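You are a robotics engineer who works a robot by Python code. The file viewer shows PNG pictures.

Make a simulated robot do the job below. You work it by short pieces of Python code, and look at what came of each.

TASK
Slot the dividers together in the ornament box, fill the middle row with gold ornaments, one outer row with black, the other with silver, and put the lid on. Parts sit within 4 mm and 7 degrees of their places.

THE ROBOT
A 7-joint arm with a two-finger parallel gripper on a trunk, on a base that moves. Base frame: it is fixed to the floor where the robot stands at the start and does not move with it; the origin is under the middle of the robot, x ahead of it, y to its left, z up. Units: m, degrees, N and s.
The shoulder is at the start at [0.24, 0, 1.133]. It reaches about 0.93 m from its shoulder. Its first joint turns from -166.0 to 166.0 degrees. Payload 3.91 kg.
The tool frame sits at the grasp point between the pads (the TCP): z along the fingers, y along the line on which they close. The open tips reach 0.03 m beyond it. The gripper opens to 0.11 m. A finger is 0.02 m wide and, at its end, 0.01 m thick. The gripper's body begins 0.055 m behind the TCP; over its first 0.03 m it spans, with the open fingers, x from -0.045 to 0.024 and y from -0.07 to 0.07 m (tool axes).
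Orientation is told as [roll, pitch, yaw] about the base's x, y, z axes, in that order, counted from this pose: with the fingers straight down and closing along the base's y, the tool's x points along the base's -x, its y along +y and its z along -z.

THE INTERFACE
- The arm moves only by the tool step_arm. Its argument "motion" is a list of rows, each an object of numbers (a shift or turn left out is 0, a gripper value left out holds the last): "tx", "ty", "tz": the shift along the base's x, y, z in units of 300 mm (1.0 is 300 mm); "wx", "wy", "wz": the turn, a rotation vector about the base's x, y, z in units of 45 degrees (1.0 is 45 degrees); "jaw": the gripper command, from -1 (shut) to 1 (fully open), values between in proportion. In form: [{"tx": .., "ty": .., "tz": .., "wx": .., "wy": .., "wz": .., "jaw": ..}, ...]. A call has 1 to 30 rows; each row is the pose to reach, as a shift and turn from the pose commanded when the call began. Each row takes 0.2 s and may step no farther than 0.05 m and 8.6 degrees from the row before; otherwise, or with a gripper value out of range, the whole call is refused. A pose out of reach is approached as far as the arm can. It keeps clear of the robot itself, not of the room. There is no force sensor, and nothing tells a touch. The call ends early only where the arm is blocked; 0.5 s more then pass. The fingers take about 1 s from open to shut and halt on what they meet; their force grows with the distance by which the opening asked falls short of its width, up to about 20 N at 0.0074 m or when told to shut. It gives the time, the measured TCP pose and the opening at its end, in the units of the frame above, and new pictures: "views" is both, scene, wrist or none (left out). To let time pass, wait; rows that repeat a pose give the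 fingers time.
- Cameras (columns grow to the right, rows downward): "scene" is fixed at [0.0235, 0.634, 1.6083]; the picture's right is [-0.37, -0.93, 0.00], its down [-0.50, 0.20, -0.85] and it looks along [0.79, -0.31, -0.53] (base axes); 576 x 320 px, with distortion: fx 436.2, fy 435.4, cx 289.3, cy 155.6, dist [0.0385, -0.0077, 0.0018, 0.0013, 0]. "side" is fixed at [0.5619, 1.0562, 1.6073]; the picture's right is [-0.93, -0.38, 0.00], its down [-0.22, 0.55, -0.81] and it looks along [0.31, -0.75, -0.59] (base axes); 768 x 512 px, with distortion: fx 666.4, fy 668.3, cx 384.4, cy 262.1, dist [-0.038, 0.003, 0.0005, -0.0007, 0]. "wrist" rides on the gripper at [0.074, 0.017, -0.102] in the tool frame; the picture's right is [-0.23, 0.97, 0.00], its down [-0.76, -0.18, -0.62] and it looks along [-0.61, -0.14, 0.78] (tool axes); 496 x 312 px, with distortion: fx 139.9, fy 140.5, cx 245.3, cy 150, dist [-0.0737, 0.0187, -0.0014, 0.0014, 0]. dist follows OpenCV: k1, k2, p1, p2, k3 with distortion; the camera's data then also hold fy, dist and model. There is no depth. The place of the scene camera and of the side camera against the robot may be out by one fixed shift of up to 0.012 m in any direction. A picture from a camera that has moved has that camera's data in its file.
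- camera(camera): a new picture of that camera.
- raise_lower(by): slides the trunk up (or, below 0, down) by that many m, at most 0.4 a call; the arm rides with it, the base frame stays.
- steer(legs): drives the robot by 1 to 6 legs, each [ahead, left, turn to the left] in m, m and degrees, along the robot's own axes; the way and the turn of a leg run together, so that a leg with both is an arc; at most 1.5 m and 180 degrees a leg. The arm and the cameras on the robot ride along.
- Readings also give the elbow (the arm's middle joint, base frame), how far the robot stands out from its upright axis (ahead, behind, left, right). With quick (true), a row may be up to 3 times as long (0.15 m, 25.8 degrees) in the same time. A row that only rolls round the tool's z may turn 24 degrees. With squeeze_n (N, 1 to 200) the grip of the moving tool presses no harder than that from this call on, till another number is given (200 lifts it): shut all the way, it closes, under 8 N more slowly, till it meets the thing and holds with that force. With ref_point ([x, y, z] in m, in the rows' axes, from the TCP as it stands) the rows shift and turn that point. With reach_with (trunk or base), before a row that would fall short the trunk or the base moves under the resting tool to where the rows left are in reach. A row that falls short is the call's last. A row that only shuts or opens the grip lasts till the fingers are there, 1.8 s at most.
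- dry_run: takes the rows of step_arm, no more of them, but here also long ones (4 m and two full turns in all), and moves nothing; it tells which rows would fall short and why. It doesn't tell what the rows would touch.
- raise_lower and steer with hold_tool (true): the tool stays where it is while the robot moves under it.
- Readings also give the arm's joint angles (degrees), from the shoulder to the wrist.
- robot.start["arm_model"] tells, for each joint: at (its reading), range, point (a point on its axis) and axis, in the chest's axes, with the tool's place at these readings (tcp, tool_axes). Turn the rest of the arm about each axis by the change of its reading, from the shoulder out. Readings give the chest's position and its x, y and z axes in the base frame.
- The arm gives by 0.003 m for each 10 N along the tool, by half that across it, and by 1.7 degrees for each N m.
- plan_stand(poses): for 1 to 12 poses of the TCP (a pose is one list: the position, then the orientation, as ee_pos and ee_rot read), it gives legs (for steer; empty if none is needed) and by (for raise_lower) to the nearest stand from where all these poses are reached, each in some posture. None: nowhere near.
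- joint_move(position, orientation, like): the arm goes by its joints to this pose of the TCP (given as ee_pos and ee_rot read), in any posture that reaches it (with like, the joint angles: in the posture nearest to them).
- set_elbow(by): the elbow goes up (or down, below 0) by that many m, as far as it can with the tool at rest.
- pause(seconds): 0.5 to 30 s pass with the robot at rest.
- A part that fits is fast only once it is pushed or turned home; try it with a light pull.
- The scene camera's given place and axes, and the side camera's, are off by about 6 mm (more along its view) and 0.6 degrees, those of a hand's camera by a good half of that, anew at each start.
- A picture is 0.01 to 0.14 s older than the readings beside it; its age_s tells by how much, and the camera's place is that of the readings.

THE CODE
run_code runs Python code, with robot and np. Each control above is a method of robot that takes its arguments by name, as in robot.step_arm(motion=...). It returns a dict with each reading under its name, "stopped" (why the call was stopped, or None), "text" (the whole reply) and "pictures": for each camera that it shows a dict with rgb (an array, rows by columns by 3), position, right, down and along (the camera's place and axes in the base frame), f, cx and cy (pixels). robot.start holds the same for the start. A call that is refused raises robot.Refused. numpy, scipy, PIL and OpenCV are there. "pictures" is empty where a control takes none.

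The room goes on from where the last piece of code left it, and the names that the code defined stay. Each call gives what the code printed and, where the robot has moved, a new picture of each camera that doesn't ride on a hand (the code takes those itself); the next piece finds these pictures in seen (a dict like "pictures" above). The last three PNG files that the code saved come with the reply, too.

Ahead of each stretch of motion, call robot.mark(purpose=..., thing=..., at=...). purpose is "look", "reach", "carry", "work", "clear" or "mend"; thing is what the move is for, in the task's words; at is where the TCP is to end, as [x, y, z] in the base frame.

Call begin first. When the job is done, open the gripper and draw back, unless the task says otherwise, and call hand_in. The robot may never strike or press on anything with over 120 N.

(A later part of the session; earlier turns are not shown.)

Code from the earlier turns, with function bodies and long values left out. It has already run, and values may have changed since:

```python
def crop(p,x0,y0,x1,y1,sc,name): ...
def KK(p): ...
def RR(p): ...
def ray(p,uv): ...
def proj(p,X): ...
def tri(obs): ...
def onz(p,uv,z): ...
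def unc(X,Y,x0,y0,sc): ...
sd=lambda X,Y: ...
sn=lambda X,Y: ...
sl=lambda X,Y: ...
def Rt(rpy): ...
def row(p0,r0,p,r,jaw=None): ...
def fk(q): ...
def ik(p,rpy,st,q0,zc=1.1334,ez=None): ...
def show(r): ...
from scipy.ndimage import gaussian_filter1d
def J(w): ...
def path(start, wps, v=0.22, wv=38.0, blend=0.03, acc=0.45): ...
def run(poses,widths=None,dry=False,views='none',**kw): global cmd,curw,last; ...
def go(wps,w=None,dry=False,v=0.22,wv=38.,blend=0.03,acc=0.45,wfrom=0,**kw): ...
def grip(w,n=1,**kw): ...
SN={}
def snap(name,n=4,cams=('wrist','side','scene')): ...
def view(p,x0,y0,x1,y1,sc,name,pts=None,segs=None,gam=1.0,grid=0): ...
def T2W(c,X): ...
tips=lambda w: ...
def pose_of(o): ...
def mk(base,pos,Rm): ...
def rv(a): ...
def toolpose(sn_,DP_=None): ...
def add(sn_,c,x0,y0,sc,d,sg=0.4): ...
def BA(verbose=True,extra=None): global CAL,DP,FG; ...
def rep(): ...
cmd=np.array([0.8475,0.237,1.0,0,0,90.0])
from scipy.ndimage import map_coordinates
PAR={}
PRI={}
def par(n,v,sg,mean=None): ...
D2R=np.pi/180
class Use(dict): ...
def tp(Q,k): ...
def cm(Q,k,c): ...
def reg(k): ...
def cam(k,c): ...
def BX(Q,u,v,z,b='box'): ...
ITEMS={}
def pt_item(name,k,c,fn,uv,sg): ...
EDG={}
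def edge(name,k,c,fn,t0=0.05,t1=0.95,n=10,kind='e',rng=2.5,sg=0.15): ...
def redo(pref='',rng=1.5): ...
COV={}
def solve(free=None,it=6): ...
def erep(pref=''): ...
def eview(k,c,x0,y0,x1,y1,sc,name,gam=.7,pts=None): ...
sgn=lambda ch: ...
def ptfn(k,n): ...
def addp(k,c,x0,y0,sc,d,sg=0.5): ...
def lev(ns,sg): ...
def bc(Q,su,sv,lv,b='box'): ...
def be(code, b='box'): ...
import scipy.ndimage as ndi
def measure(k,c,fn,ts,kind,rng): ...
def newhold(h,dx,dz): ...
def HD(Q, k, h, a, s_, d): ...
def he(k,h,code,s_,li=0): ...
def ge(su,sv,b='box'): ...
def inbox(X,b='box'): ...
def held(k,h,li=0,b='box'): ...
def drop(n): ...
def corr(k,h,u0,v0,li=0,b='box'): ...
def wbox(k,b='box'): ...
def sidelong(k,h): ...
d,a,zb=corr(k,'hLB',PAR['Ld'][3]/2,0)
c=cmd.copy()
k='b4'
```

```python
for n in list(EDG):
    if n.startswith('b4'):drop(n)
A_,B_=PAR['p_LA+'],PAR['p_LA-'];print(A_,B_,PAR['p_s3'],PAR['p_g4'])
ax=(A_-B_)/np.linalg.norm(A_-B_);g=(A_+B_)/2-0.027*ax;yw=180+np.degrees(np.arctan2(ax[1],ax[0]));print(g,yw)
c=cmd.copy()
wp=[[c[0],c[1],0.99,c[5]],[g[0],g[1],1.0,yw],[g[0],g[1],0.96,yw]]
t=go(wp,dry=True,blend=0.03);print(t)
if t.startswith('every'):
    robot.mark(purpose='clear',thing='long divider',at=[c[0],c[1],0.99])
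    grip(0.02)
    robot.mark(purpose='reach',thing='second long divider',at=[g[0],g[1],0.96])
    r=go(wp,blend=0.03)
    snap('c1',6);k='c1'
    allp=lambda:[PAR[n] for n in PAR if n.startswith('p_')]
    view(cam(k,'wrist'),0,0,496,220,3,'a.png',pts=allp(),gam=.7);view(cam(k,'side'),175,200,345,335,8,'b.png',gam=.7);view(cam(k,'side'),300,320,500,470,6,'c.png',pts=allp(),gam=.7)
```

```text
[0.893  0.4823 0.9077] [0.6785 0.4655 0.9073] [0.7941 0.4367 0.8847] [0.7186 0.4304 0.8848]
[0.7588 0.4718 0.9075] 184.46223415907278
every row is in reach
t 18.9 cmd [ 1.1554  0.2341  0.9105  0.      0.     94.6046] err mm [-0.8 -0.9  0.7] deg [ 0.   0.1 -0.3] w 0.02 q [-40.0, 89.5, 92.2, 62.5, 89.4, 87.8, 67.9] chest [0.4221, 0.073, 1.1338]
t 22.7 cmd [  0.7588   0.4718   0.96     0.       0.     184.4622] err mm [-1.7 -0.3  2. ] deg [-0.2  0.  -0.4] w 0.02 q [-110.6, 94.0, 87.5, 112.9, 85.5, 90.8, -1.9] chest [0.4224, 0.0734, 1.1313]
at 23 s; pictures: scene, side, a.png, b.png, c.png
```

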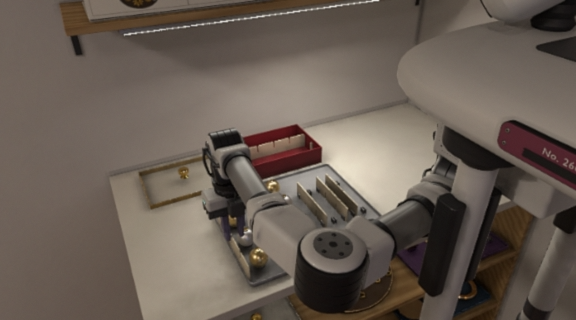

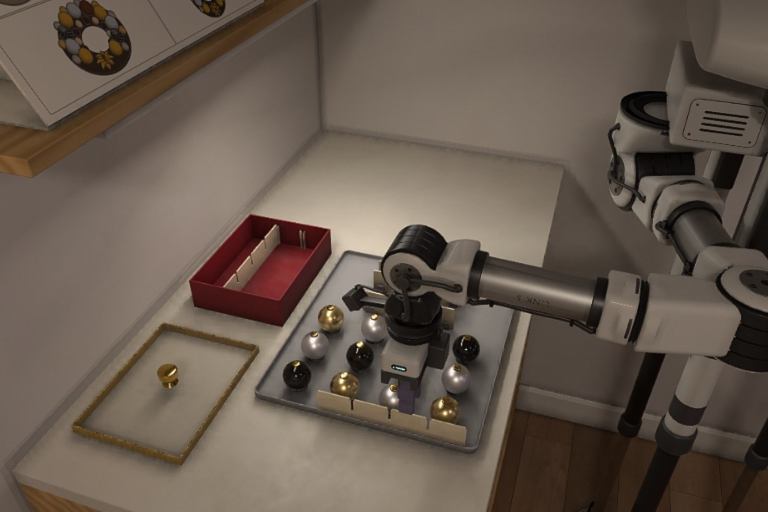

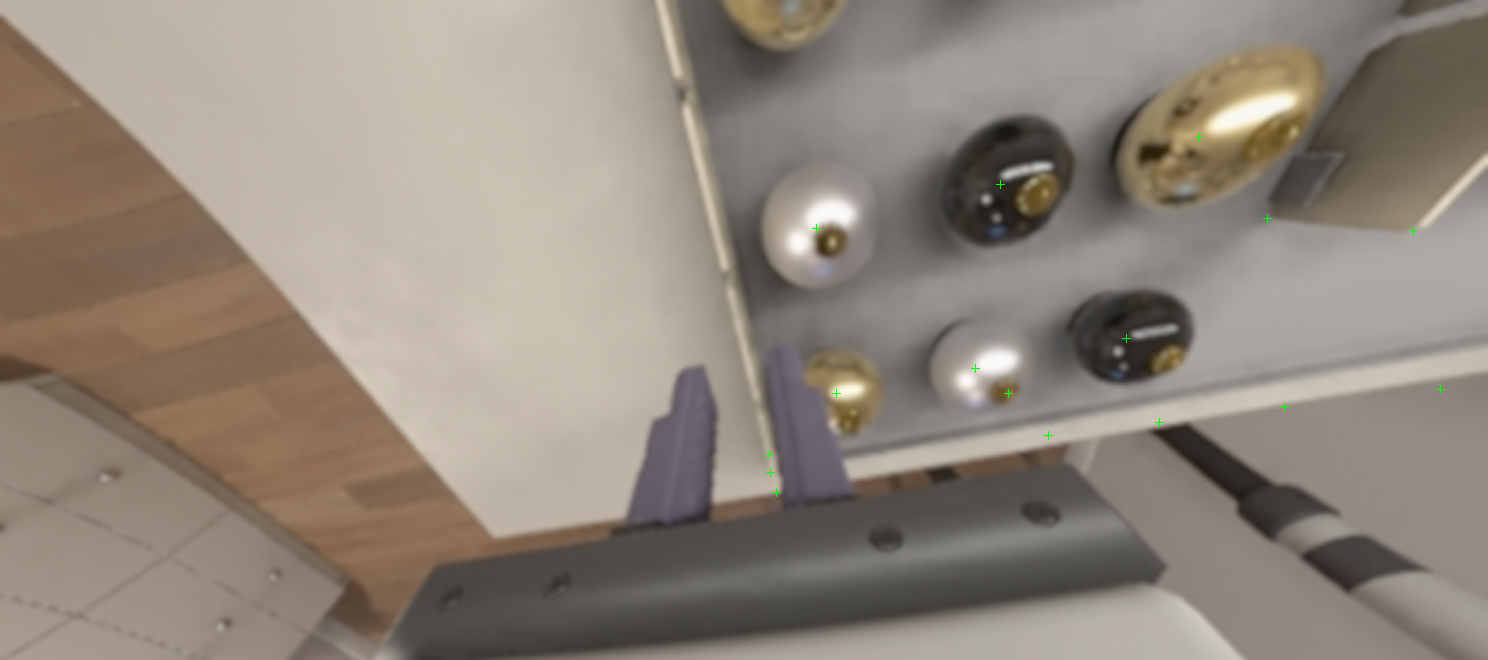

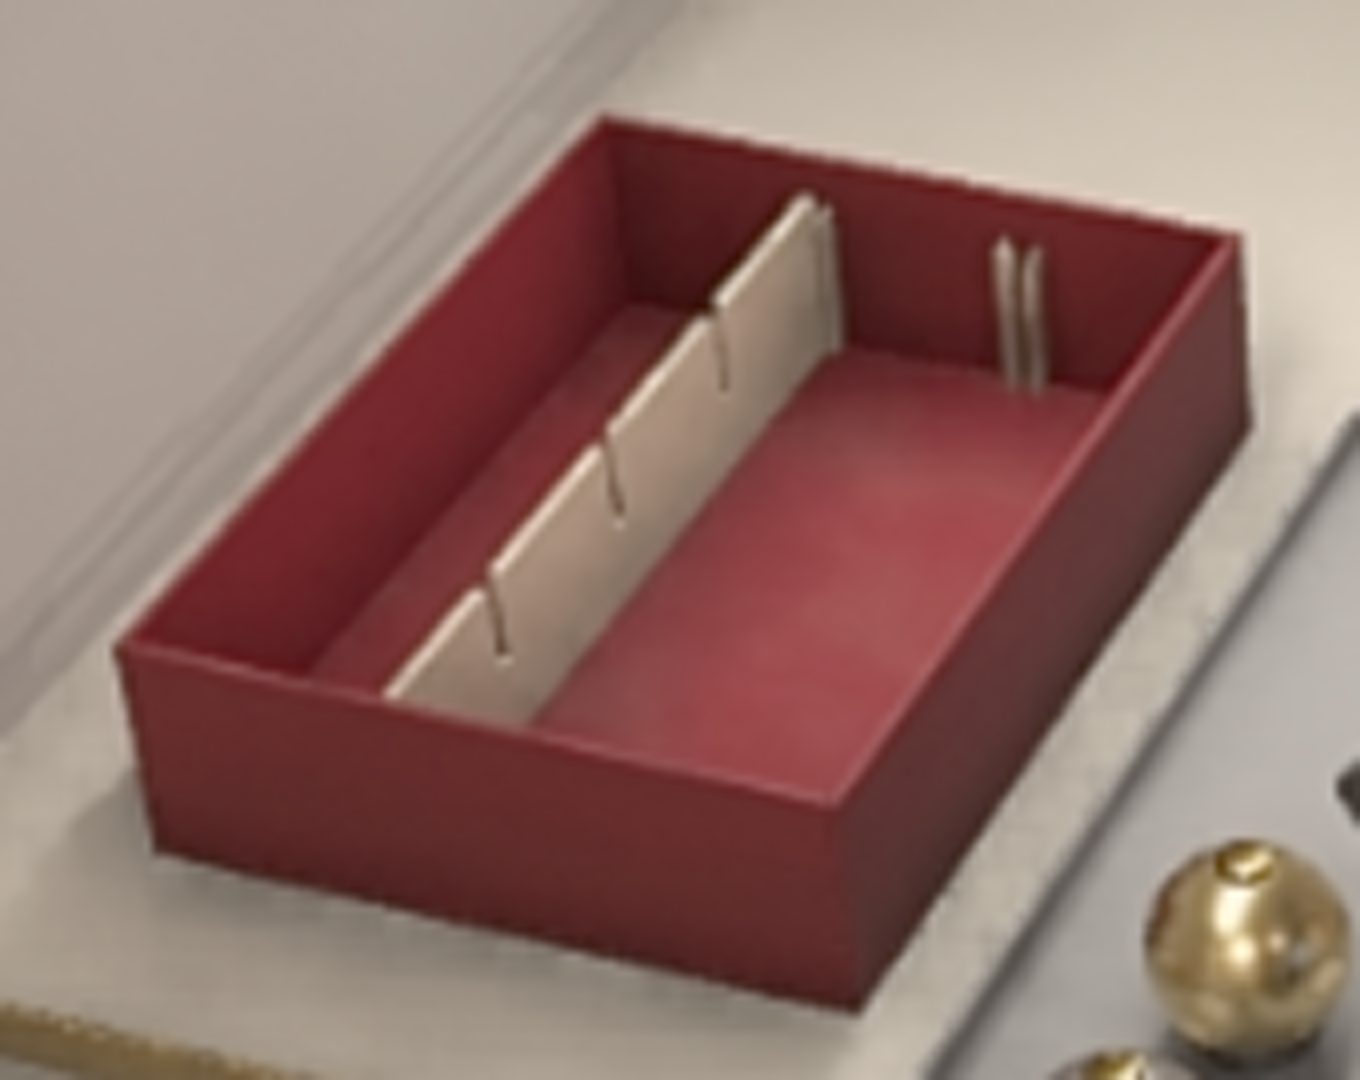

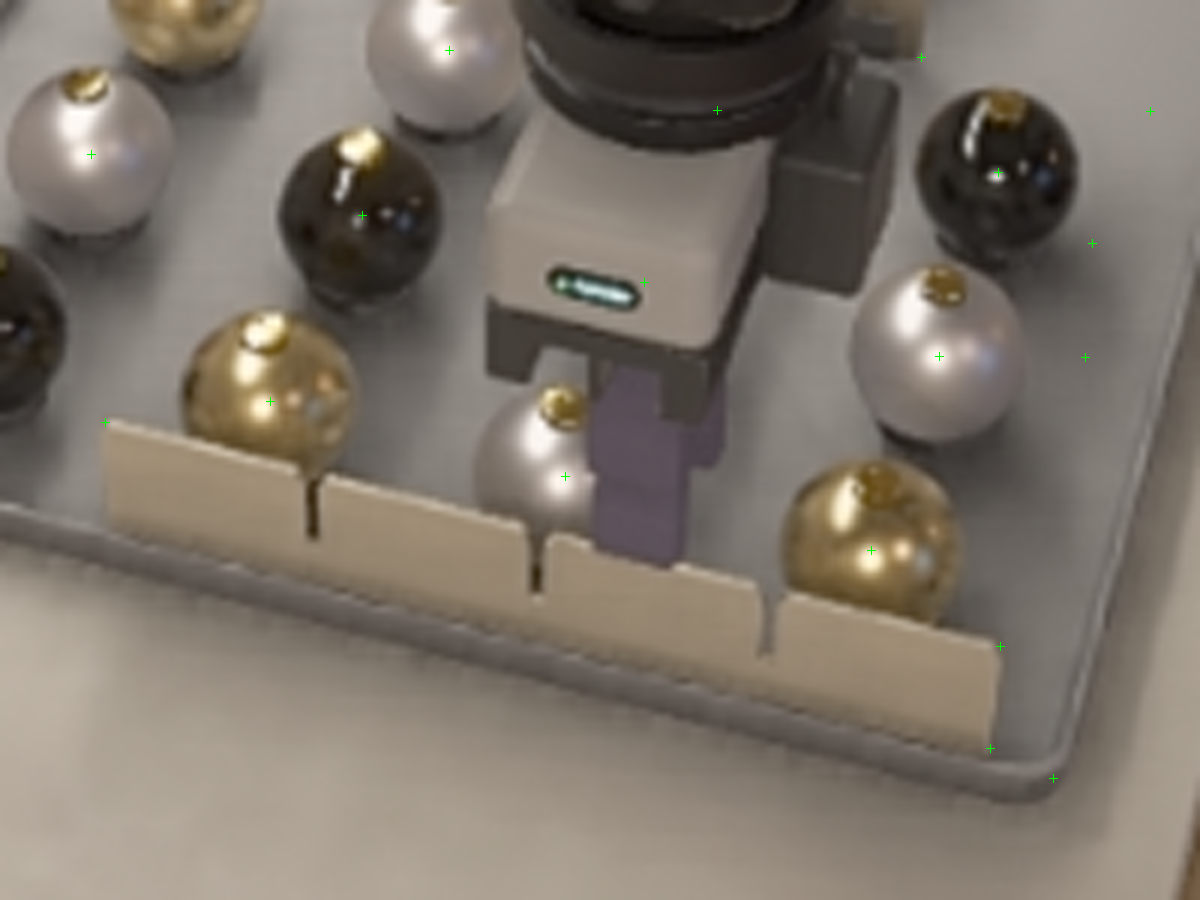

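```python
par('R',[0.0213],.002)
def prof(S,u,n,rng,kind='e'):
    im=S['f32'];H,W=im.shape[:2]
    if 'sp' not in S:S['sp']=[ndi.spline_filter(im[...,i]) for i in range(3)]
    if not(3<u[0]<W-4 and 3<u[1]<H-4):return None
    ss=np.arange(-rng-1,rng+1.01,0.1);q=u+np.outer(ss,n)
    pr=gaussian_filter1d(np.stack([map_coordinates(S['sp'][i],[q[:,1],q[:,0]],order=3,prefilter=False,mode='nearest') for i in range(3)],1),3,axis=0)
    g=np.linalg.norm(np.gradient(pr,axis=0),axis=1)[10:-10];i=np.argmax(g)
    if i in(0,len(g)-1) or g[i]<0.7:return None
    return u+n*ss[10+i]
def sil(p,C,R_,ph):
    d=C-p['position'];D=np.linalg.norm(d);d=d/D;e1=np.array([0,0,1.])-d*d[2];e1/=np.linalg.norm(e1);e2=np.cross(d,e1)
    return C-d*R_**2/D+R_*np.sqrt(1-(R_/D)**2)*(np.outer(np.cos(ph),e1)+np.outer(np.sin(ph),e2))
SPH={}
def sphere(k,c,n,rng=2,sg=0.2,ph=None,cf=None):
    reg(k);p=cam(k,c);cf=cf or (lambda Q:Q['p_'+n]);C=cf(PAR)
    ph=np.radians(np.r_[35:126:10,-125:-34:10] if ph is None else ph);U=proj(p,sil(p,C,PAR['R'][0],ph));N=proj(p,sil(p,C,PAR['R'][0],ph+.01))-U;N=np.c_[-N[:,1],N[:,0]]/np.linalg.norm(N,axis=1)[:,None]
    m=[(a,*q,*nn) for a,u,nn in zip(ph,U,N) for q in[prof(SN[k][c],u,nn,rng)] if q is not None]
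    if len(m)<6:print('few',k,c,n);return
    m=np.array(m);s_=sg*np.sqrt(len(m)/4)
    def f(Q):
        p=cm(Q,k,c);return ((proj(p,sil(p,cf(Q),Q['R'][0],m[:,0]))-m[:,1:3])*m[:,3:5]).sum(1)/s_
    nm=f'{k}.{c}.B{n}';ITEMS[nm]=f;SPH[nm]=s_;ITEMS.pop(f'{k}.{c}.P{n}',None)
balls=[a+b for a in'gsk' for b in'1234']
def allspheres(rng):
    for n in balls:
        sphere('c1' if False else 's0','side',n,rng,ph=np.r_[35:96:7,-95:-34:7] if n in('g2','s3','g4') else None);sphere('b1','scene',n,rng,sg=.25)
    for n in('s3','k3','g3','s4','k4'): sphere('c1','wrist',n,rng+1,sg=.3)
    for n in('g1','s2','g3'): sphere('a4','wrist',n,rng+.5,sg=.3)
    for n in('g1','s2','k2'): sphere('b1','wrist',n,rng+.5,sg=.4)
allspheres(2)
edge('LA','c1','wrist',lambda Q:(Q['p_LA+'],Q['p_LA-']),.18,.97,12,kind='r',sg=.25)
addp('c1','wrist',0,0,3,{'LA-':(778,493),'S1-':(1418,229)},.7)
pt_item('c1s1','c1','wrist',lambda Q:(Q['p_LA+']+Q['p_LA-'])/2,unc(727,273,0,0,3),.6)
pt_item('c1s2','c1','wrist',lambda Q:(Q['p_LA+']+Q['p_LA-'])/2+(Q['p_LA+']-Q['p_LA-'])*Q['Ld'][3]/Q['Ld'][0],unc(681,94,0,0,3),.6)
solve(it=2);allspheres(1.3);solve(it=3)
print({n:(ITEMS[n](PAR)*s_).std().round(2) for n,s_ in SPH.items()})
for n in('R','box','boxd','wrist','dp_c1','dp_b1','FG','Ld','p_LA+','p_LA-'):print(n,PAR[n],COV[n])
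print({n:PAR['p_'+n] for n in balls})
t,Rm=tp(PAR,'c1');print('tool',t,'LA in tool',Rm.T@(PAR['p_LA+']-t),Rm.T@(PAR['p_LA-']-t))
view(cam('c1','wrist'),200,0,420,170,6,'a.png',pts=allp(),gam=.8)
```

```text
{'s0.side.Bg1': np.float64(0.35), 'b1.scene.Bg1': np.float64(0.57), 's0.side.Bg2': np.float64(0.51), 'b1.scene.Bg2': np.float64(0.56), 's0.side.Bg3': np.float64(0.52), 'b1.scene.Bg3': np.float64(0.41), 's0.side.Bg4': np.float64(0.32), 'b1.scene.Bg4': np.float64(0.43), 's0.side.Bs1': np.float64(0.12), 'b1.scene.Bs1': np.float64(0.6), 's0.side.Bs2': np.float64(0.35), 'b1.scene.Bs2': np.float64(0.63), 's0.side.Bs3': np.float64(0.14), 'b1.scene.Bs3': np.float64(0.47), 's0.side.Bs4': np.float64(0.25), 'b1.scene.Bs4': np.float64(0.51), 's0.side.Bk1': np.float64(0.33), 'b1.scene.Bk1': np.float64(0.14), 's0.side.Bk2': np.float64(0.26), 'b1.scene.Bk2': np.float64(0.17), 's0.side.Bk3': np.float64(0.27), 'b1.scene.Bk3': np.float64(0.11), 's0.side.Bk4': np.float64(0.13), 'b1.scene.Bk4': np.float64(0.07), 'c1.wrist.Bs3': np.float64(0.26), 'c1.wrist.Bk3': np.float64(0.38), 'c1.wrist.Bg3': np.float64(0.83), 'c1.wrist.Bs4': np.float64(0.83), 'c1.wrist.Bk4': np.float64(0.26), 'a4.wrist.Bg1': np.float64(0.72), 'a4.wrist.Bs2': np.float64(0.66), 'a4.wrist.Bg3': np.float64(0.5), 'b1.wrist.Bg1': np.float64(0.47), 'b1.wrist.Bs2': np.float64(0.73), 'b1.wrist.Bk2': np.float64(0.41)}
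R [0.0213] [0.0001]
box [1.128  0.2305 0.0742] [0.0005 0.0006 0.0021]
boxd [0.169  0.2245 0.9163 0.8595 0.0023 0.8631] [0.0004 0.0005 0.0011 0.0011 0.0003 0.0013]
wrist [-0.0019 -0.0014  0.0002  0.0021 -0.0003  0.0016] [0.0005 0.0003 0.001  0.0015 0.0023 0.002 ]
dp_c1 [ 0.0002  0.0002  0.0001 -0.0005 -0.0008 -0.0002] [0.0007 0.0007 0.0005 0.0019 0.002  0.0017]
dp_b1 [-0.0004 -0.0002 -0.0007 -0.0008 -0.0017 -0.0019] [0.0005 0.0005 0.0004 0.0017 0.0016 0.0013]
FG [0.0094 0.0015 0.0301] [0.0003 0.0002 0.0009]
Ld [0.2164 0.0439 0.0029 0.0553 0.16  ] [0.0007 0.0004 0.0002 0.0002 0.002 ]
p_LA+ [0.8948 0.4808 0.9048] [0.001  0.0008 0.0021]
p_LA- [0.6792 0.4644 0.907 ] [0.0013 0.0009 0.0017]
{'g1': array([0.9564, 0.3109, 0.885 ]), 'g2': array([0.8705, 0.4415, 0.8845]), 'g3': array([0.8049, 0.2994, 0.8839]), 'g4': array([0.7189, 0.4297, 0.8849]), 's1': array([0.9508, 0.3792, 0.8849]), 's2': array([0.8811, 0.3047, 0.8847]), 's3': array([0.7945, 0.4359, 0.8856]), 's4': array([0.724 , 0.3623, 0.8846]), 'k1': array([0.9464, 0.4469, 0.8845]), 'k2': array([0.8757, 0.3729, 0.8844]), 'k3': array([0.7999, 0.3674, 0.8841]), 'k4': array([0.7288, 0.2938, 0.8845])}
tool [0.7583 0.4719 0.9609] LA in tool [0.1368 0.0012 0.0562] [-0.0795  0.0018  0.0538]
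at 23 s; pictures: a.png
```

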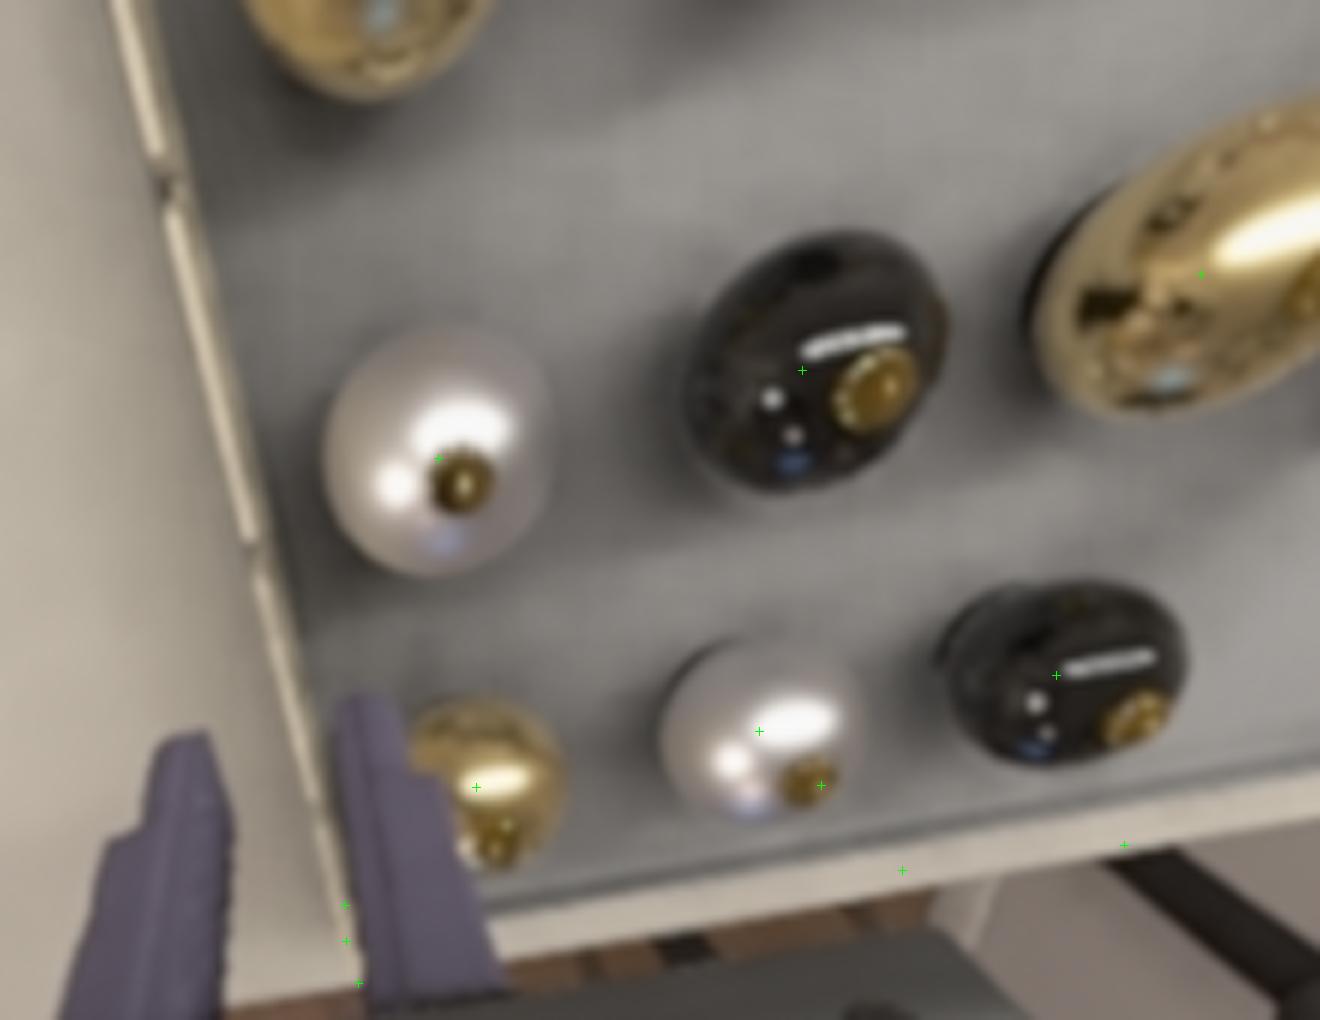

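```python
def fixbox(k,b,prev,scene=True,skip=()):
    par(b,PAR[prev],[.005,.005,.05])
    for c in(('side','scene') if scene else('side',)):
        for cd in('t+u','t-v','b-u','b+v'):
            if (c,cd) not in skip: edge(b+cd,k,c,be(cd,b),sg=.15 if cd[0]=='t' else .25)
        for cd in('v++','v--'):
            if (c,cd) not in skip: edge(b+cd,k,c,be(cd,b),.15,.85,5)
    solve([b],3);print(b,PAR[b][:2],np.degrees(PAR[b][2]).round(2),'moved mm',((PAR[b]-PAR[prev])[:2]*1000).round(2),np.degrees(PAR[b][2]-PAR[prev][2]).round(2));erep(k+'.s')
fixbox('c1','box2','box',skip=[('scene','v++'),('scene','b+v')])
g=cmd[:3]+Rm@[0,0.0015,0];yw=cmd[5]+0.2
robot.mark(purpose='reach',thing='second long divider',at=[g[0],g[1],0.9115])
go([[g[0],g[1],0.948,yw],[g[0],g[1],0.9115,yw]],v=0.1,blend=0.004,acc=0.3)
r=grip(0.0)
newhold('hLA',0.0286,0.0055)
tg_=BX(PAR,-PAR['Ld'][3]/2,0.0286,0.975,'box2');yb=90+np.degrees(PAR['box2'][2])+0.35
wp=[[g[0],g[1],1.0,yw],[tg_[0],tg_[1],1.0,yb],[tg_[0],tg_[1],0.975,yb]]
t=go(wp,dry=True,blend=0.02);print(t)
if t.startswith('every') and 0.001<r['gripper_width']<0.004:
    robot.mark(purpose='carry',thing='second long divider',at=list(tg_))
    go(wp,blend=0.02)
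    snap('c2',6);k='c2';reg(k)
    sg_=[he(k,'hLA',a,b)(PAR) for a,b in(('top',-1),('bot',1),('e-',-1),('e+',1))]
    view(cam(k,'wrist'),60,0,400,190,4,'a.png',segs=sg_,gam=.7);view(cam(k,'side'),195,185,345,320,9,'b.png',segs=sg_,gam=.7);view(cam(k,'scene'),225,110,305,170,14,'c.png',segs=sg_,gam=.7)
```

```text
box2 [1.1287 0.2307] 4.36 moved mm [0.72 0.16] 0.11
c1.side.box2t+u n10 -0.04±0.04 | c1.side.box2t-v n10 -0.09±0.08 | c1.side.box2b-u n10 0.08±0.05 | c1.side.box2b+v n10 0.30±0.06 | c1.side.box2v++ n5 -0.03±0.08 | c1.side.box2v-- n5 0.01±0.09 | c1.scene.box2t+u n9 0.00±0.05 | c1.scene.box2t-v n10 0.05±0.04 | c1.scene.box2b-u n9 -0.15±0.06 | c1.scene.box2v-- n5 0.15±0.05
t 23.9 cmd [  0.7589   0.4703   0.9115   0.       0.     184.6622] err mm [ 0.4 -1.3  1.9] deg [-0.2 -0.1 -0.1] w 0.02 q [-110.4, 88.8, 92.5, 113.3, 92.2, 88.2, -3.0] chest [0.4217, 0.073, 1.1411]
t 24.7 cmd [  0.7589   0.4703   0.9115   0.       0.     184.6622] err mm [ 0.5 -1.3  1.9] deg [-0.2 -0.1 -0.1] w 0.0018 q [-110.3, 88.8, 92.5, 113.3, 92.2, 88.2, -3.0] chest [0.4218, 0.073, 1.1411]
every row is in reach
t 28.5 cmd [ 1.099   0.2571  0.975   0.      0.     94.714 ] err mm [-0.1 -1.   0.3] deg [-0.1  0.2 -0.2] w 0.0018 q [-51.2, 93.6, 88.4, 77.8, 86.7, 92.2, 63.5] chest [0.4218, 0.073, 1.1411]
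at 29 s; pictures: scene, side, a.png, b.png, c.png
```

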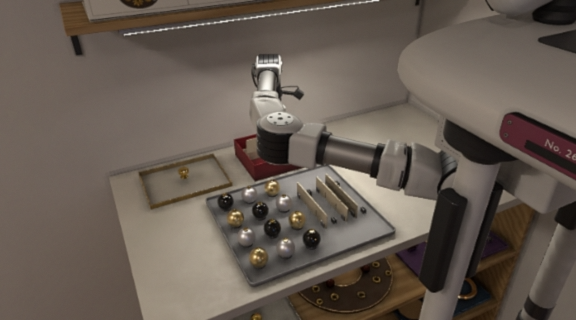

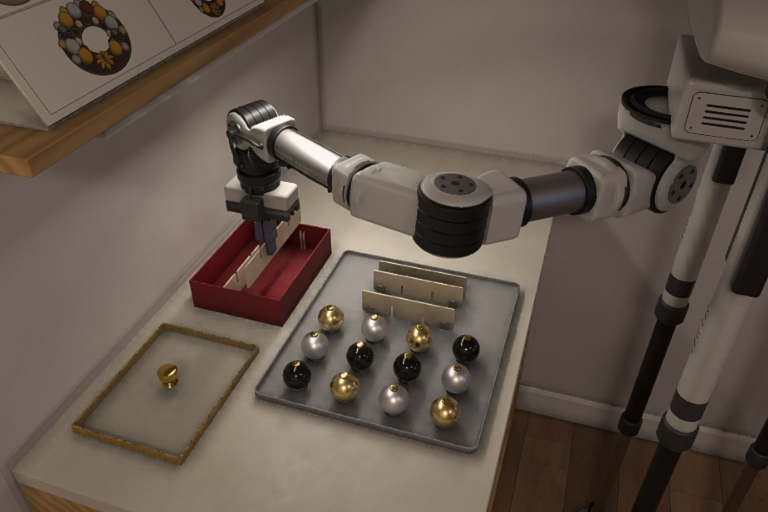

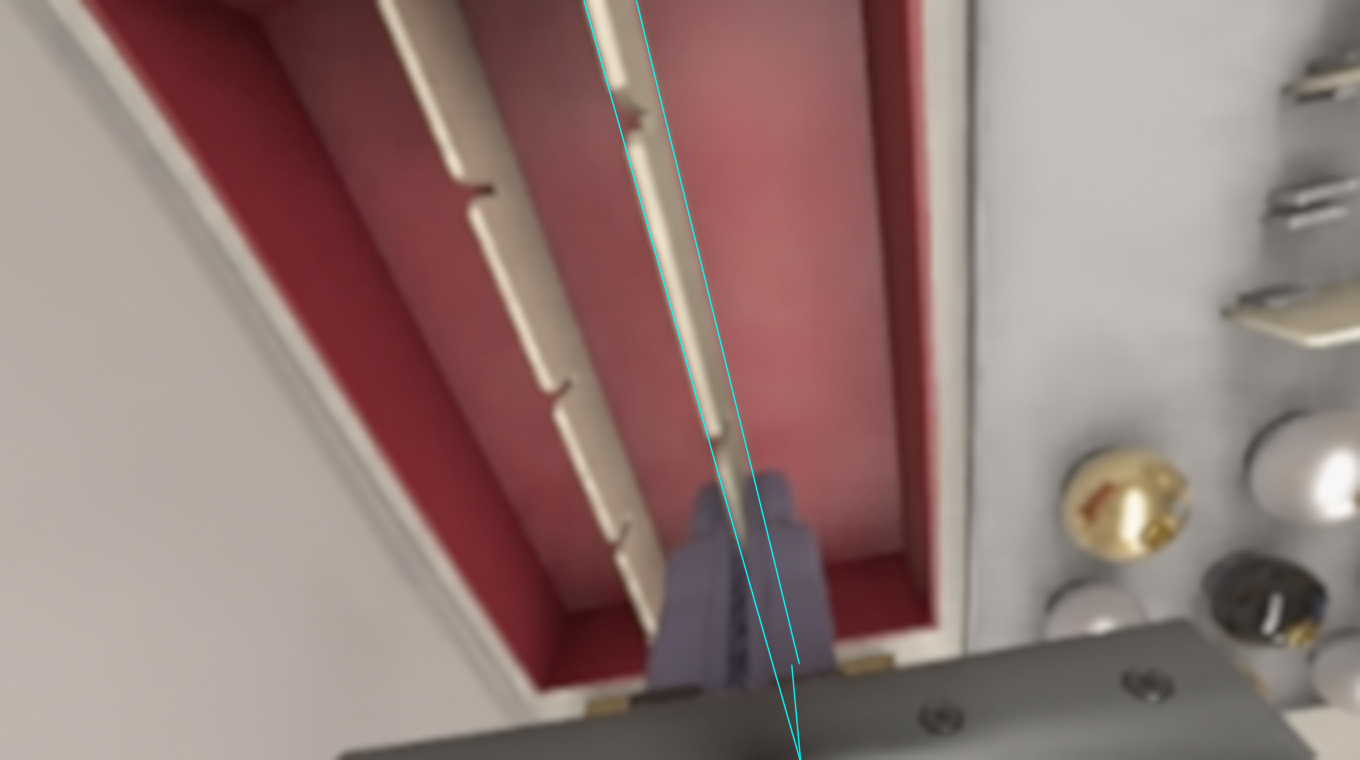

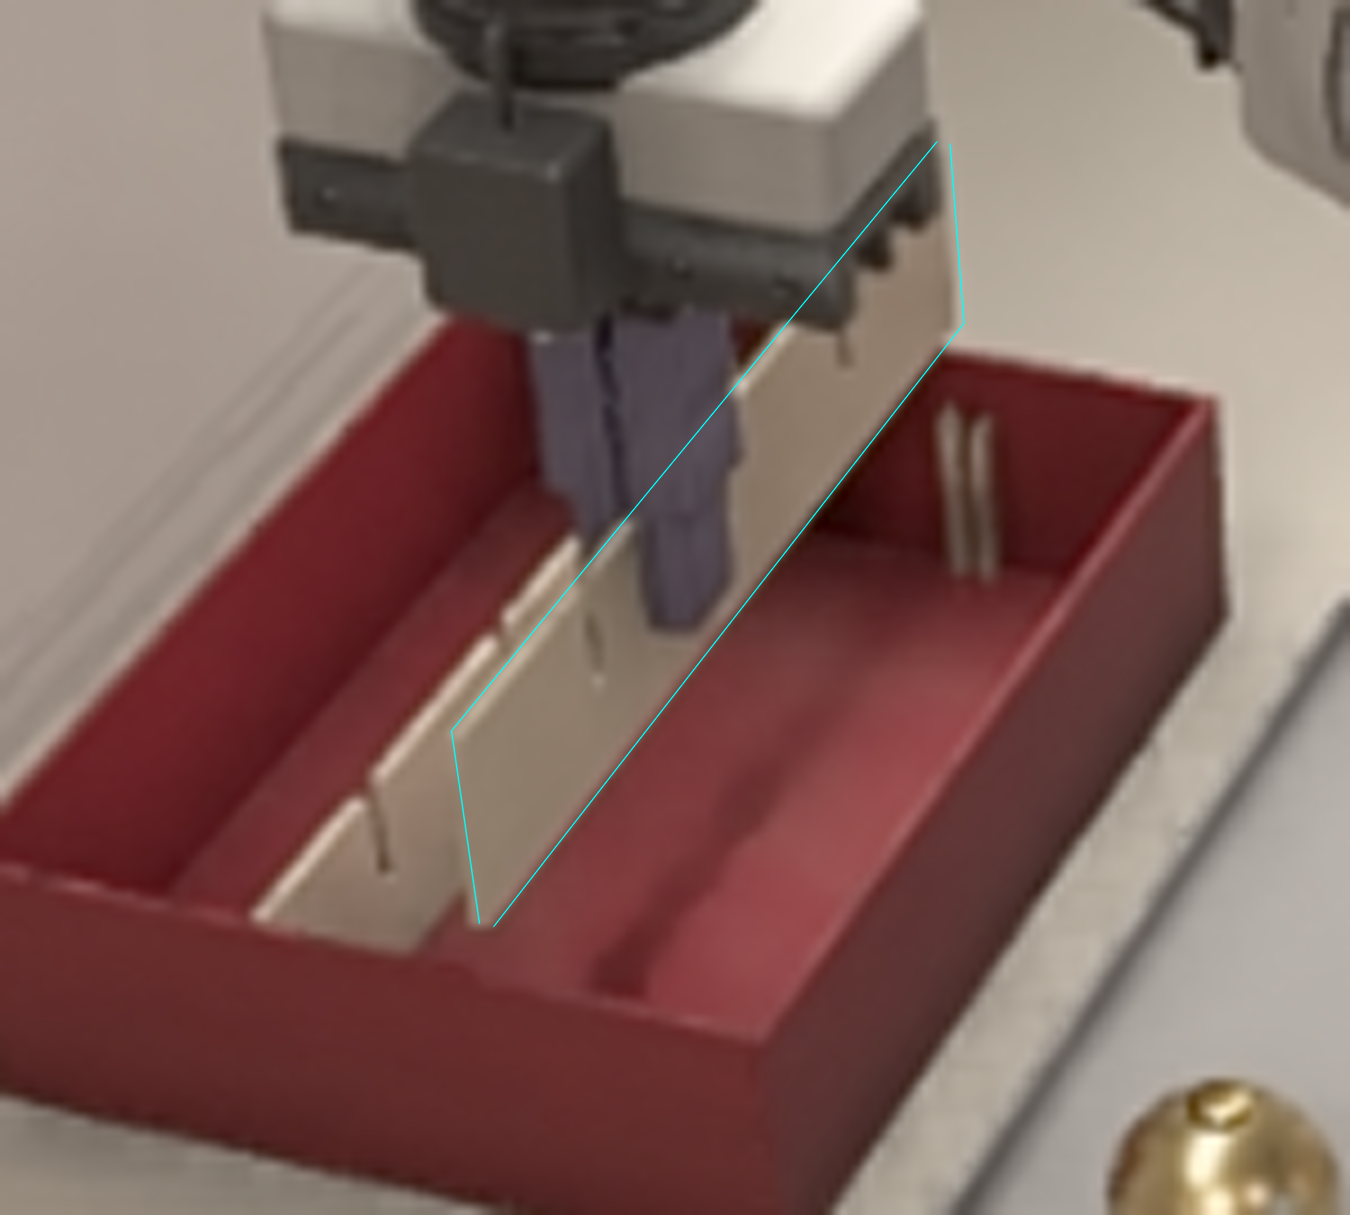

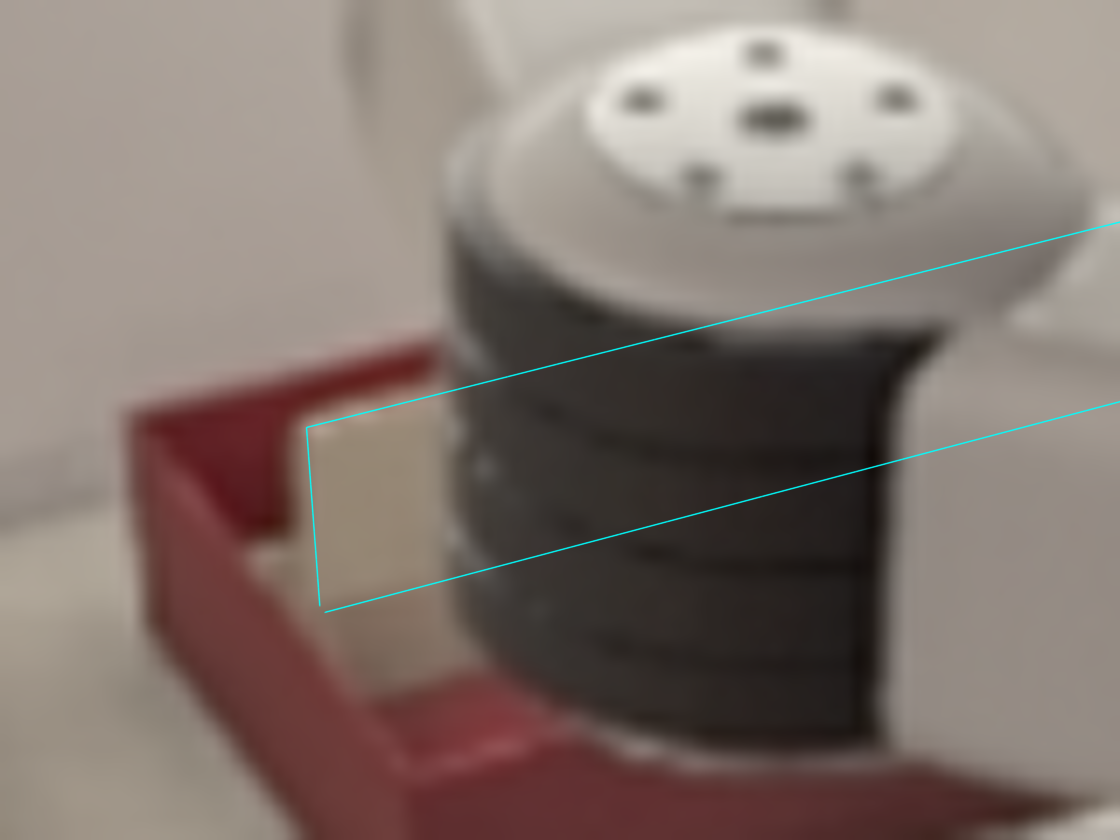

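```python
def newplaced(n,u,v,yaw): par(n,[u,v,PAR['boxd'][5]+PAR['Ld'][1],0,0,yaw],[.001,.002,.003,1*D2R,1*D2R,.5*D2R])
def PD(Q,n,b,a,s_,d):  # a along the divider, s_ side, d depth
    v=Q[n];X=v[:3]+rv([0,0,v[5]])@rv([v[3],v[4],0])@[a,s_*Q['Ld'][2]/2,-d];return BX(Q,X[0],X[1],X[2],b)
def pe(n,b,code,s_,li=0):
    if code=='top': return lambda Q:(PD(Q,n,b,-Q['Ld'][li]/2,s_,0),PD(Q,n,b,Q['Ld'][li]/2,s_,0))
    if code=='bot': return lambda Q:(PD(Q,n,b,-Q['Ld'][li]/2,s_,Q['Ld'][1]),PD(Q,n,b,Q['Ld'][li]/2,s_,Q['Ld'][1]))
    m=float(code[1:]);return lambda Q:(PD(Q,n,b,m*Q['Ld'][3],s_,0),PD(Q,n,b,m*Q['Ld'][3],s_,Q['Ld'][1]))
newplaced('pLB',0.0277,0,90*D2R)   # side +1 is the -u face
b='box2'
for t0,t1,nm in((.03,.2,'a'),(.3,.45,'b'),(.55,.7,'c')): edge('LBtop'+nm,'c1','side',pe('pLB',b,'top',-1),t0,t1,4,kind='g')
edge('LBbot','c1','side',pe('pLB',b,'bot',1),.06,.6,8,kind='g',sg=.25)
for m in(-1,0,1): edge('LBs%d'%m,'c1','side',pe('pLB',b,'s%d'%m,.5),.15,.42,3,kind='v',sg=.25)
k='c2';h='hLA'
edge('t+u',k,'wrist',be('t+u',b),.2,.95,kind='g');edge('f+u',k,'wrist',be('f+u',b),.1,.9,sg=.3);edge('f-u',k,'wrist',be('f-u',b),.2,.95,sg=.3);edge('f+v',k,'wrist',be('f+v',b),.03,.17,4,sg=.25)
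edge('t+v',k,'wrist',be('t+v',b),.03,.2,4,kind='g');edge('t+v2',k,'wrist',be('t+v',b),.77,.97,4,kind='g')
for t0,t1,nm in((.13,.22,'a'),(.3,.45,'b'),(.55,.7,'c')): edge('LBtop'+nm,k,'wrist',pe('pLB',b,'top',-1),t0,t1,4,kind='g')
edge('LBbot',k,'wrist',pe('pLB',b,'bot',1),.1,.75,8,kind='g',sg=.25)
for m,uv in((-1,(462,195)),(0,(553,402)),(1,(616,547))): pt_item('c2LBs%d'%m,k,'wrist',lambda Q,m=m:PD(Q,'pLB','box2',m*Q['Ld'][3],0,0),unc(*uv,60,0,4),.6)
edge('htop',k,'wrist',he(k,h,'top',-1),.55,.71,6,kind='g');edge('hbot',k,'wrist',he(k,h,'bot',1),.5,.88,8,kind='g')
pt_item('c2slot1',k,'wrist',lambda Q:HD(Q,'c2','hLA',Q['Ld'][3],0,0),unc(625,118,60,0,4),.8);pt_item('c2slot0',k,'wrist',lambda Q:HD(Q,'c2','hLA',0,0,0),unc(715,446,60,0,4),.6)
edge('hbot',k,'side',he(k,h,'bot',1),.05,.9,kind='g');edge('he-',k,'side',he(k,h,'e-',-1),.8,.95,3,kind='g',sg=.3);edge('hs-',k,'side',he(k,h,'s-1',.5),.15,.42,3,kind='v',sg=.25)
edge('he-',k,'scene',he(k,h,'e-',-1),.15,.55,3,kind='g');edge('htop',k,'scene',he(k,h,'top',-1),.03,.15,3,kind='g',sg=.25)
for n in('g1','k2'): sphere(k,'wrist',n,2.5,sg=.4)
solve(it=2);redo('c');solve(it=2);erep('c2');erep('c1.side.L')
for n in('box2','boxd','wrist','dp_c2','Ld','hLA','pLB'):print(n,PAR[n],COV[n])
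held(k,h,b=b);d,a,zb=corr(k,h,-PAR['Ld'][3]/2,0,b=b)
eview(k,'wrist',60,0,400,190,4,'a.png');eview(k,'side',195,185,345,320,9,'b.png')
```

```text
c2.wrist.t+u n10 0.00±0.11 | c2.wrist.f+u n10 0.15±0.11 | c2.wrist.f-u n10 0.16±0.13 | c2.wrist.f+v n4 0.29±0.08 | c2.wrist.t+v n4 -0.20±0.21 | c2.wrist.t+v2 n4 -0.05±0.19 | c2.wrist.LBtopa n4 0.03±0.03 | c2.wrist.LBtopb n4 0.01±0.04 | c2.wrist.LBtopc n4 -0.17±0.06 | c2.wrist.LBbot n8 -0.04±0.10 | c2.wrist.htop n6 -0.06±0.06 | c2.wrist.hbot n7 0.03±0.09 | c2.side.hbot n10 -0.02±0.16 | c2.side.he- n3 0.08±0.11 | c2.side.hs- n3 -0.14±0.19 | c2.scene.he- n3 -0.07±0.07 | c2.scene.htop n3 0.33±0.08
c1.side.LBtopa n4 -0.03±0.05 | c1.side.LBtopb n4 0.06±0.03 | c1.side.LBtopc n4 0.10±0.03 | c1.side.LBbot n8 -0.03±0.02 | c1.side.LBs-1 n3 0.02±0.13 | c1.side.LBs0 n3 0.15±0.14 | c1.side.LBs1 n3 0.13±0.13
box2 [1.1289 0.2302 0.0761] [0.0005 0.0006 0.0023]
boxd [0.1693 0.2245 0.9158 0.8589 0.0025 0.8635] [0.0004 0.0005 0.001  0.001  0.0003 0.0011]
wrist [-0.002  -0.0012  0.0002  0.0027  0.0003  0.0019] [0.0005 0.0003 0.0009 0.0013 0.002  0.0018]
dp_c2 [-0.0002  0.0011  0.0004 -0.0003 -0.001   0.0004] [0.0004 0.0005 0.0004 0.0017 0.0015 0.0014]
Ld [0.2165 0.0441 0.0027 0.0552 0.16  ] [0.0006 0.0003 0.0002 0.0002 0.002 ]
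hLA [ 0.0274 -0.      0.0055  0.0048 -0.0097 -0.    ] [0.0005 0.0002 0.001  0.0042 0.0062 0.0027]
pLB [ 0.0271 -0.      0.9072  0.0001  0.0053  1.5664] [0.0003 0.0004 0.001  0.0065 0.0062 0.0034]
-1 top [-28.2 110.7 970.8]
-1 bot [-27.9 111.  926.7]
1 top [ -27.3 -105.9  969.3]
1 bot [ -27.  -105.6  925.2]
shift mm [ 0.09 -2.72  0.  ] turn -0.23 bottom z 0.9267 0.9252
at 29 s; pictures: a.png, b.png
```

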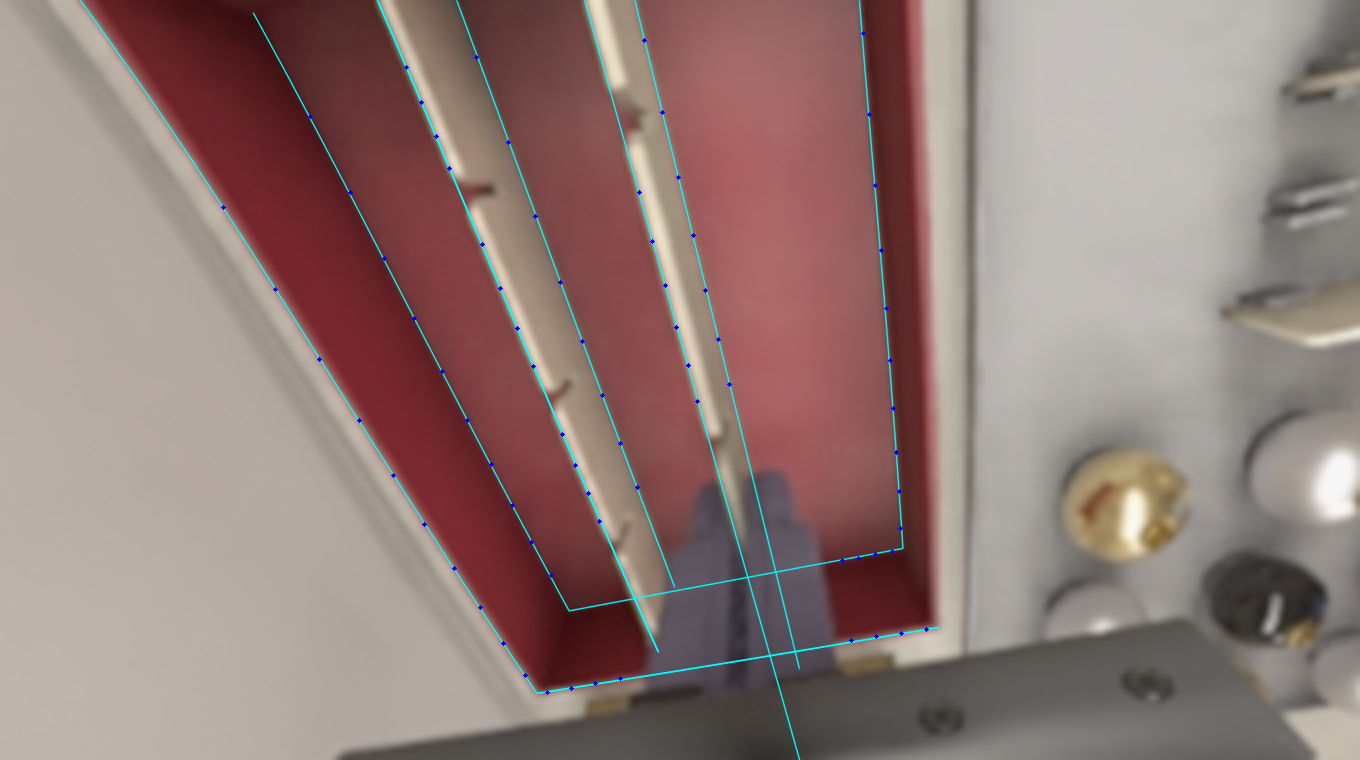

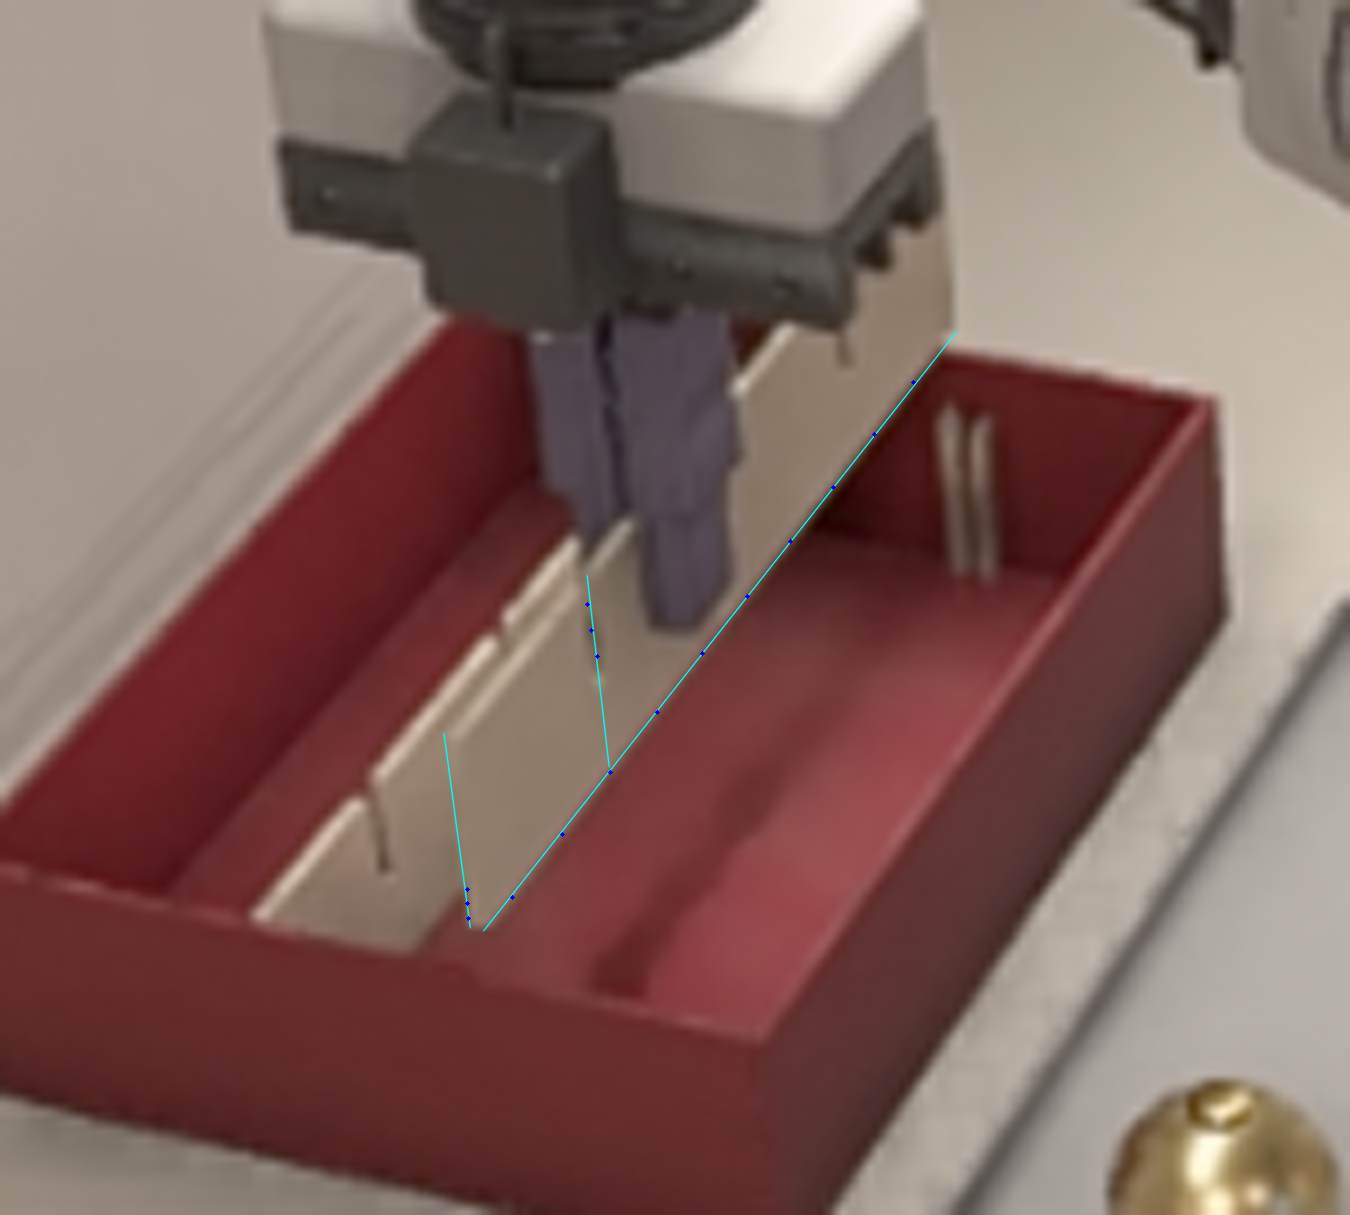

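```python
c=cmd.copy();c[:2]+=d[:2];c[5]+=a
robot.mark(purpose='carry',thing='second long divider',at=[c[0],c[1],0.958])
go([[c[0],c[1],0.970,c[5]],[c[0],c[1],0.958,c[5]]],v=0.03,blend=0.002,acc=0.1)
snap('c3',6);k='c3';reg(k)
def wlong(k):
    edge('t+u',k,'wrist',be('t+u',b),.3,.85,kind='g');edge('f+u',k,'wrist',be('f+u',b),.12,.9,sg=.3);edge('f-u',k,'wrist',be('f-u',b),.2,.95,sg=.3);edge('f+v',k,'wrist',be('f+v',b),.03,.15,4,sg=.25)
    for t0,t1,nm in((.16,.22,'a'),(.3,.45,'b'),(.55,.7,'c')): edge('LBtop'+nm,k,'wrist',pe('pLB',b,'top',-1),t0,t1,4,kind='g')
    edge('LBbot',k,'wrist',pe('pLB',b,'bot',1),.12,.72,8,kind='g',sg=.25)
    edge('htop',k,'wrist',he(k,h,'top',-1),.55,.71,6,kind='g');edge('hbot',k,'wrist',he(k,h,'bot',1),.5,.88,8,kind='g')
wlong(k)
edge('hbot',k,'side',he(k,h,'bot',1),.1,.9,kind='g');edge('hs-',k,'side',he(k,h,'s-1',.5),.15,.42,3,kind='v',sg=.25);edge('he+',k,'side',he(k,h,'e+',1),.7,.92,3,kind='g',sg=.3)
edge('he-',k,'scene',he(k,h,'e-',-1),.1,.35,3,kind='g',sg=.25)
sphere(k,'wrist','g1',2.5,sg=.4)
solve(it=2);redo('c3');solve(it=2);erep('c3')
held(k,h,b=b);d,a,zb=corr(k,h,-PAR['Ld'][3]/2,0,b=b)
eview(k,'wrist',60,0,400,190,4,'a.png');view(cam(k,'side'),215,195,335,310,10,'b.png',gam=.7)
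```

```text
t 29.8 cmd [ 1.0991  0.2544  0.958   0.      0.     94.4821] err mm [-1.   0.2  3.7] deg [-0.2  0.7  0. ] w 0.0019 q [-51.4, 92.3, 89.1, 78.3, 87.2, 90.9, 63.2] chest [0.4215, 0.0732, 1.1412]
c3.wrist.t+u n10 0.04±0.08 | c3.wrist.f+u n10 0.15±0.11 | c3.wrist.f-u n10 -0.01±0.07 | c3.wrist.f+v n4 0.03±0.17 | c3.wrist.LBtopa n4 0.03±0.04 | c3.wrist.LBtopb n4 -0.02±0.01 | c3.wrist.LBtopc n4 -0.12±0.03 | c3.wrist.LBbot n8 -0.06±0.16 | c3.wrist.htop n6 0.11±0.06 | c3.wrist.hbot n7 0.09±0.07 | c3.side.hbot n9 0.10±0.31 | c3.side.hs- n3 -0.03±0.32 | c3.side.he+ n3 -0.03±0.30 | c3.scene.he- n3 -0.73±0.71
-1 top [-29.2 108.4 954. ]
-1 bot [-28.8 107.9 909.7]
1 top [ -27.7 -108.3  956.5]
1 bot [ -27.3 -108.8  912.3]
shift mm [0.45 0.51 0.  ] turn -0.39 bottom z 0.9097 0.9123
at 30 s; pictures: scene, side, a.png, b.png
```

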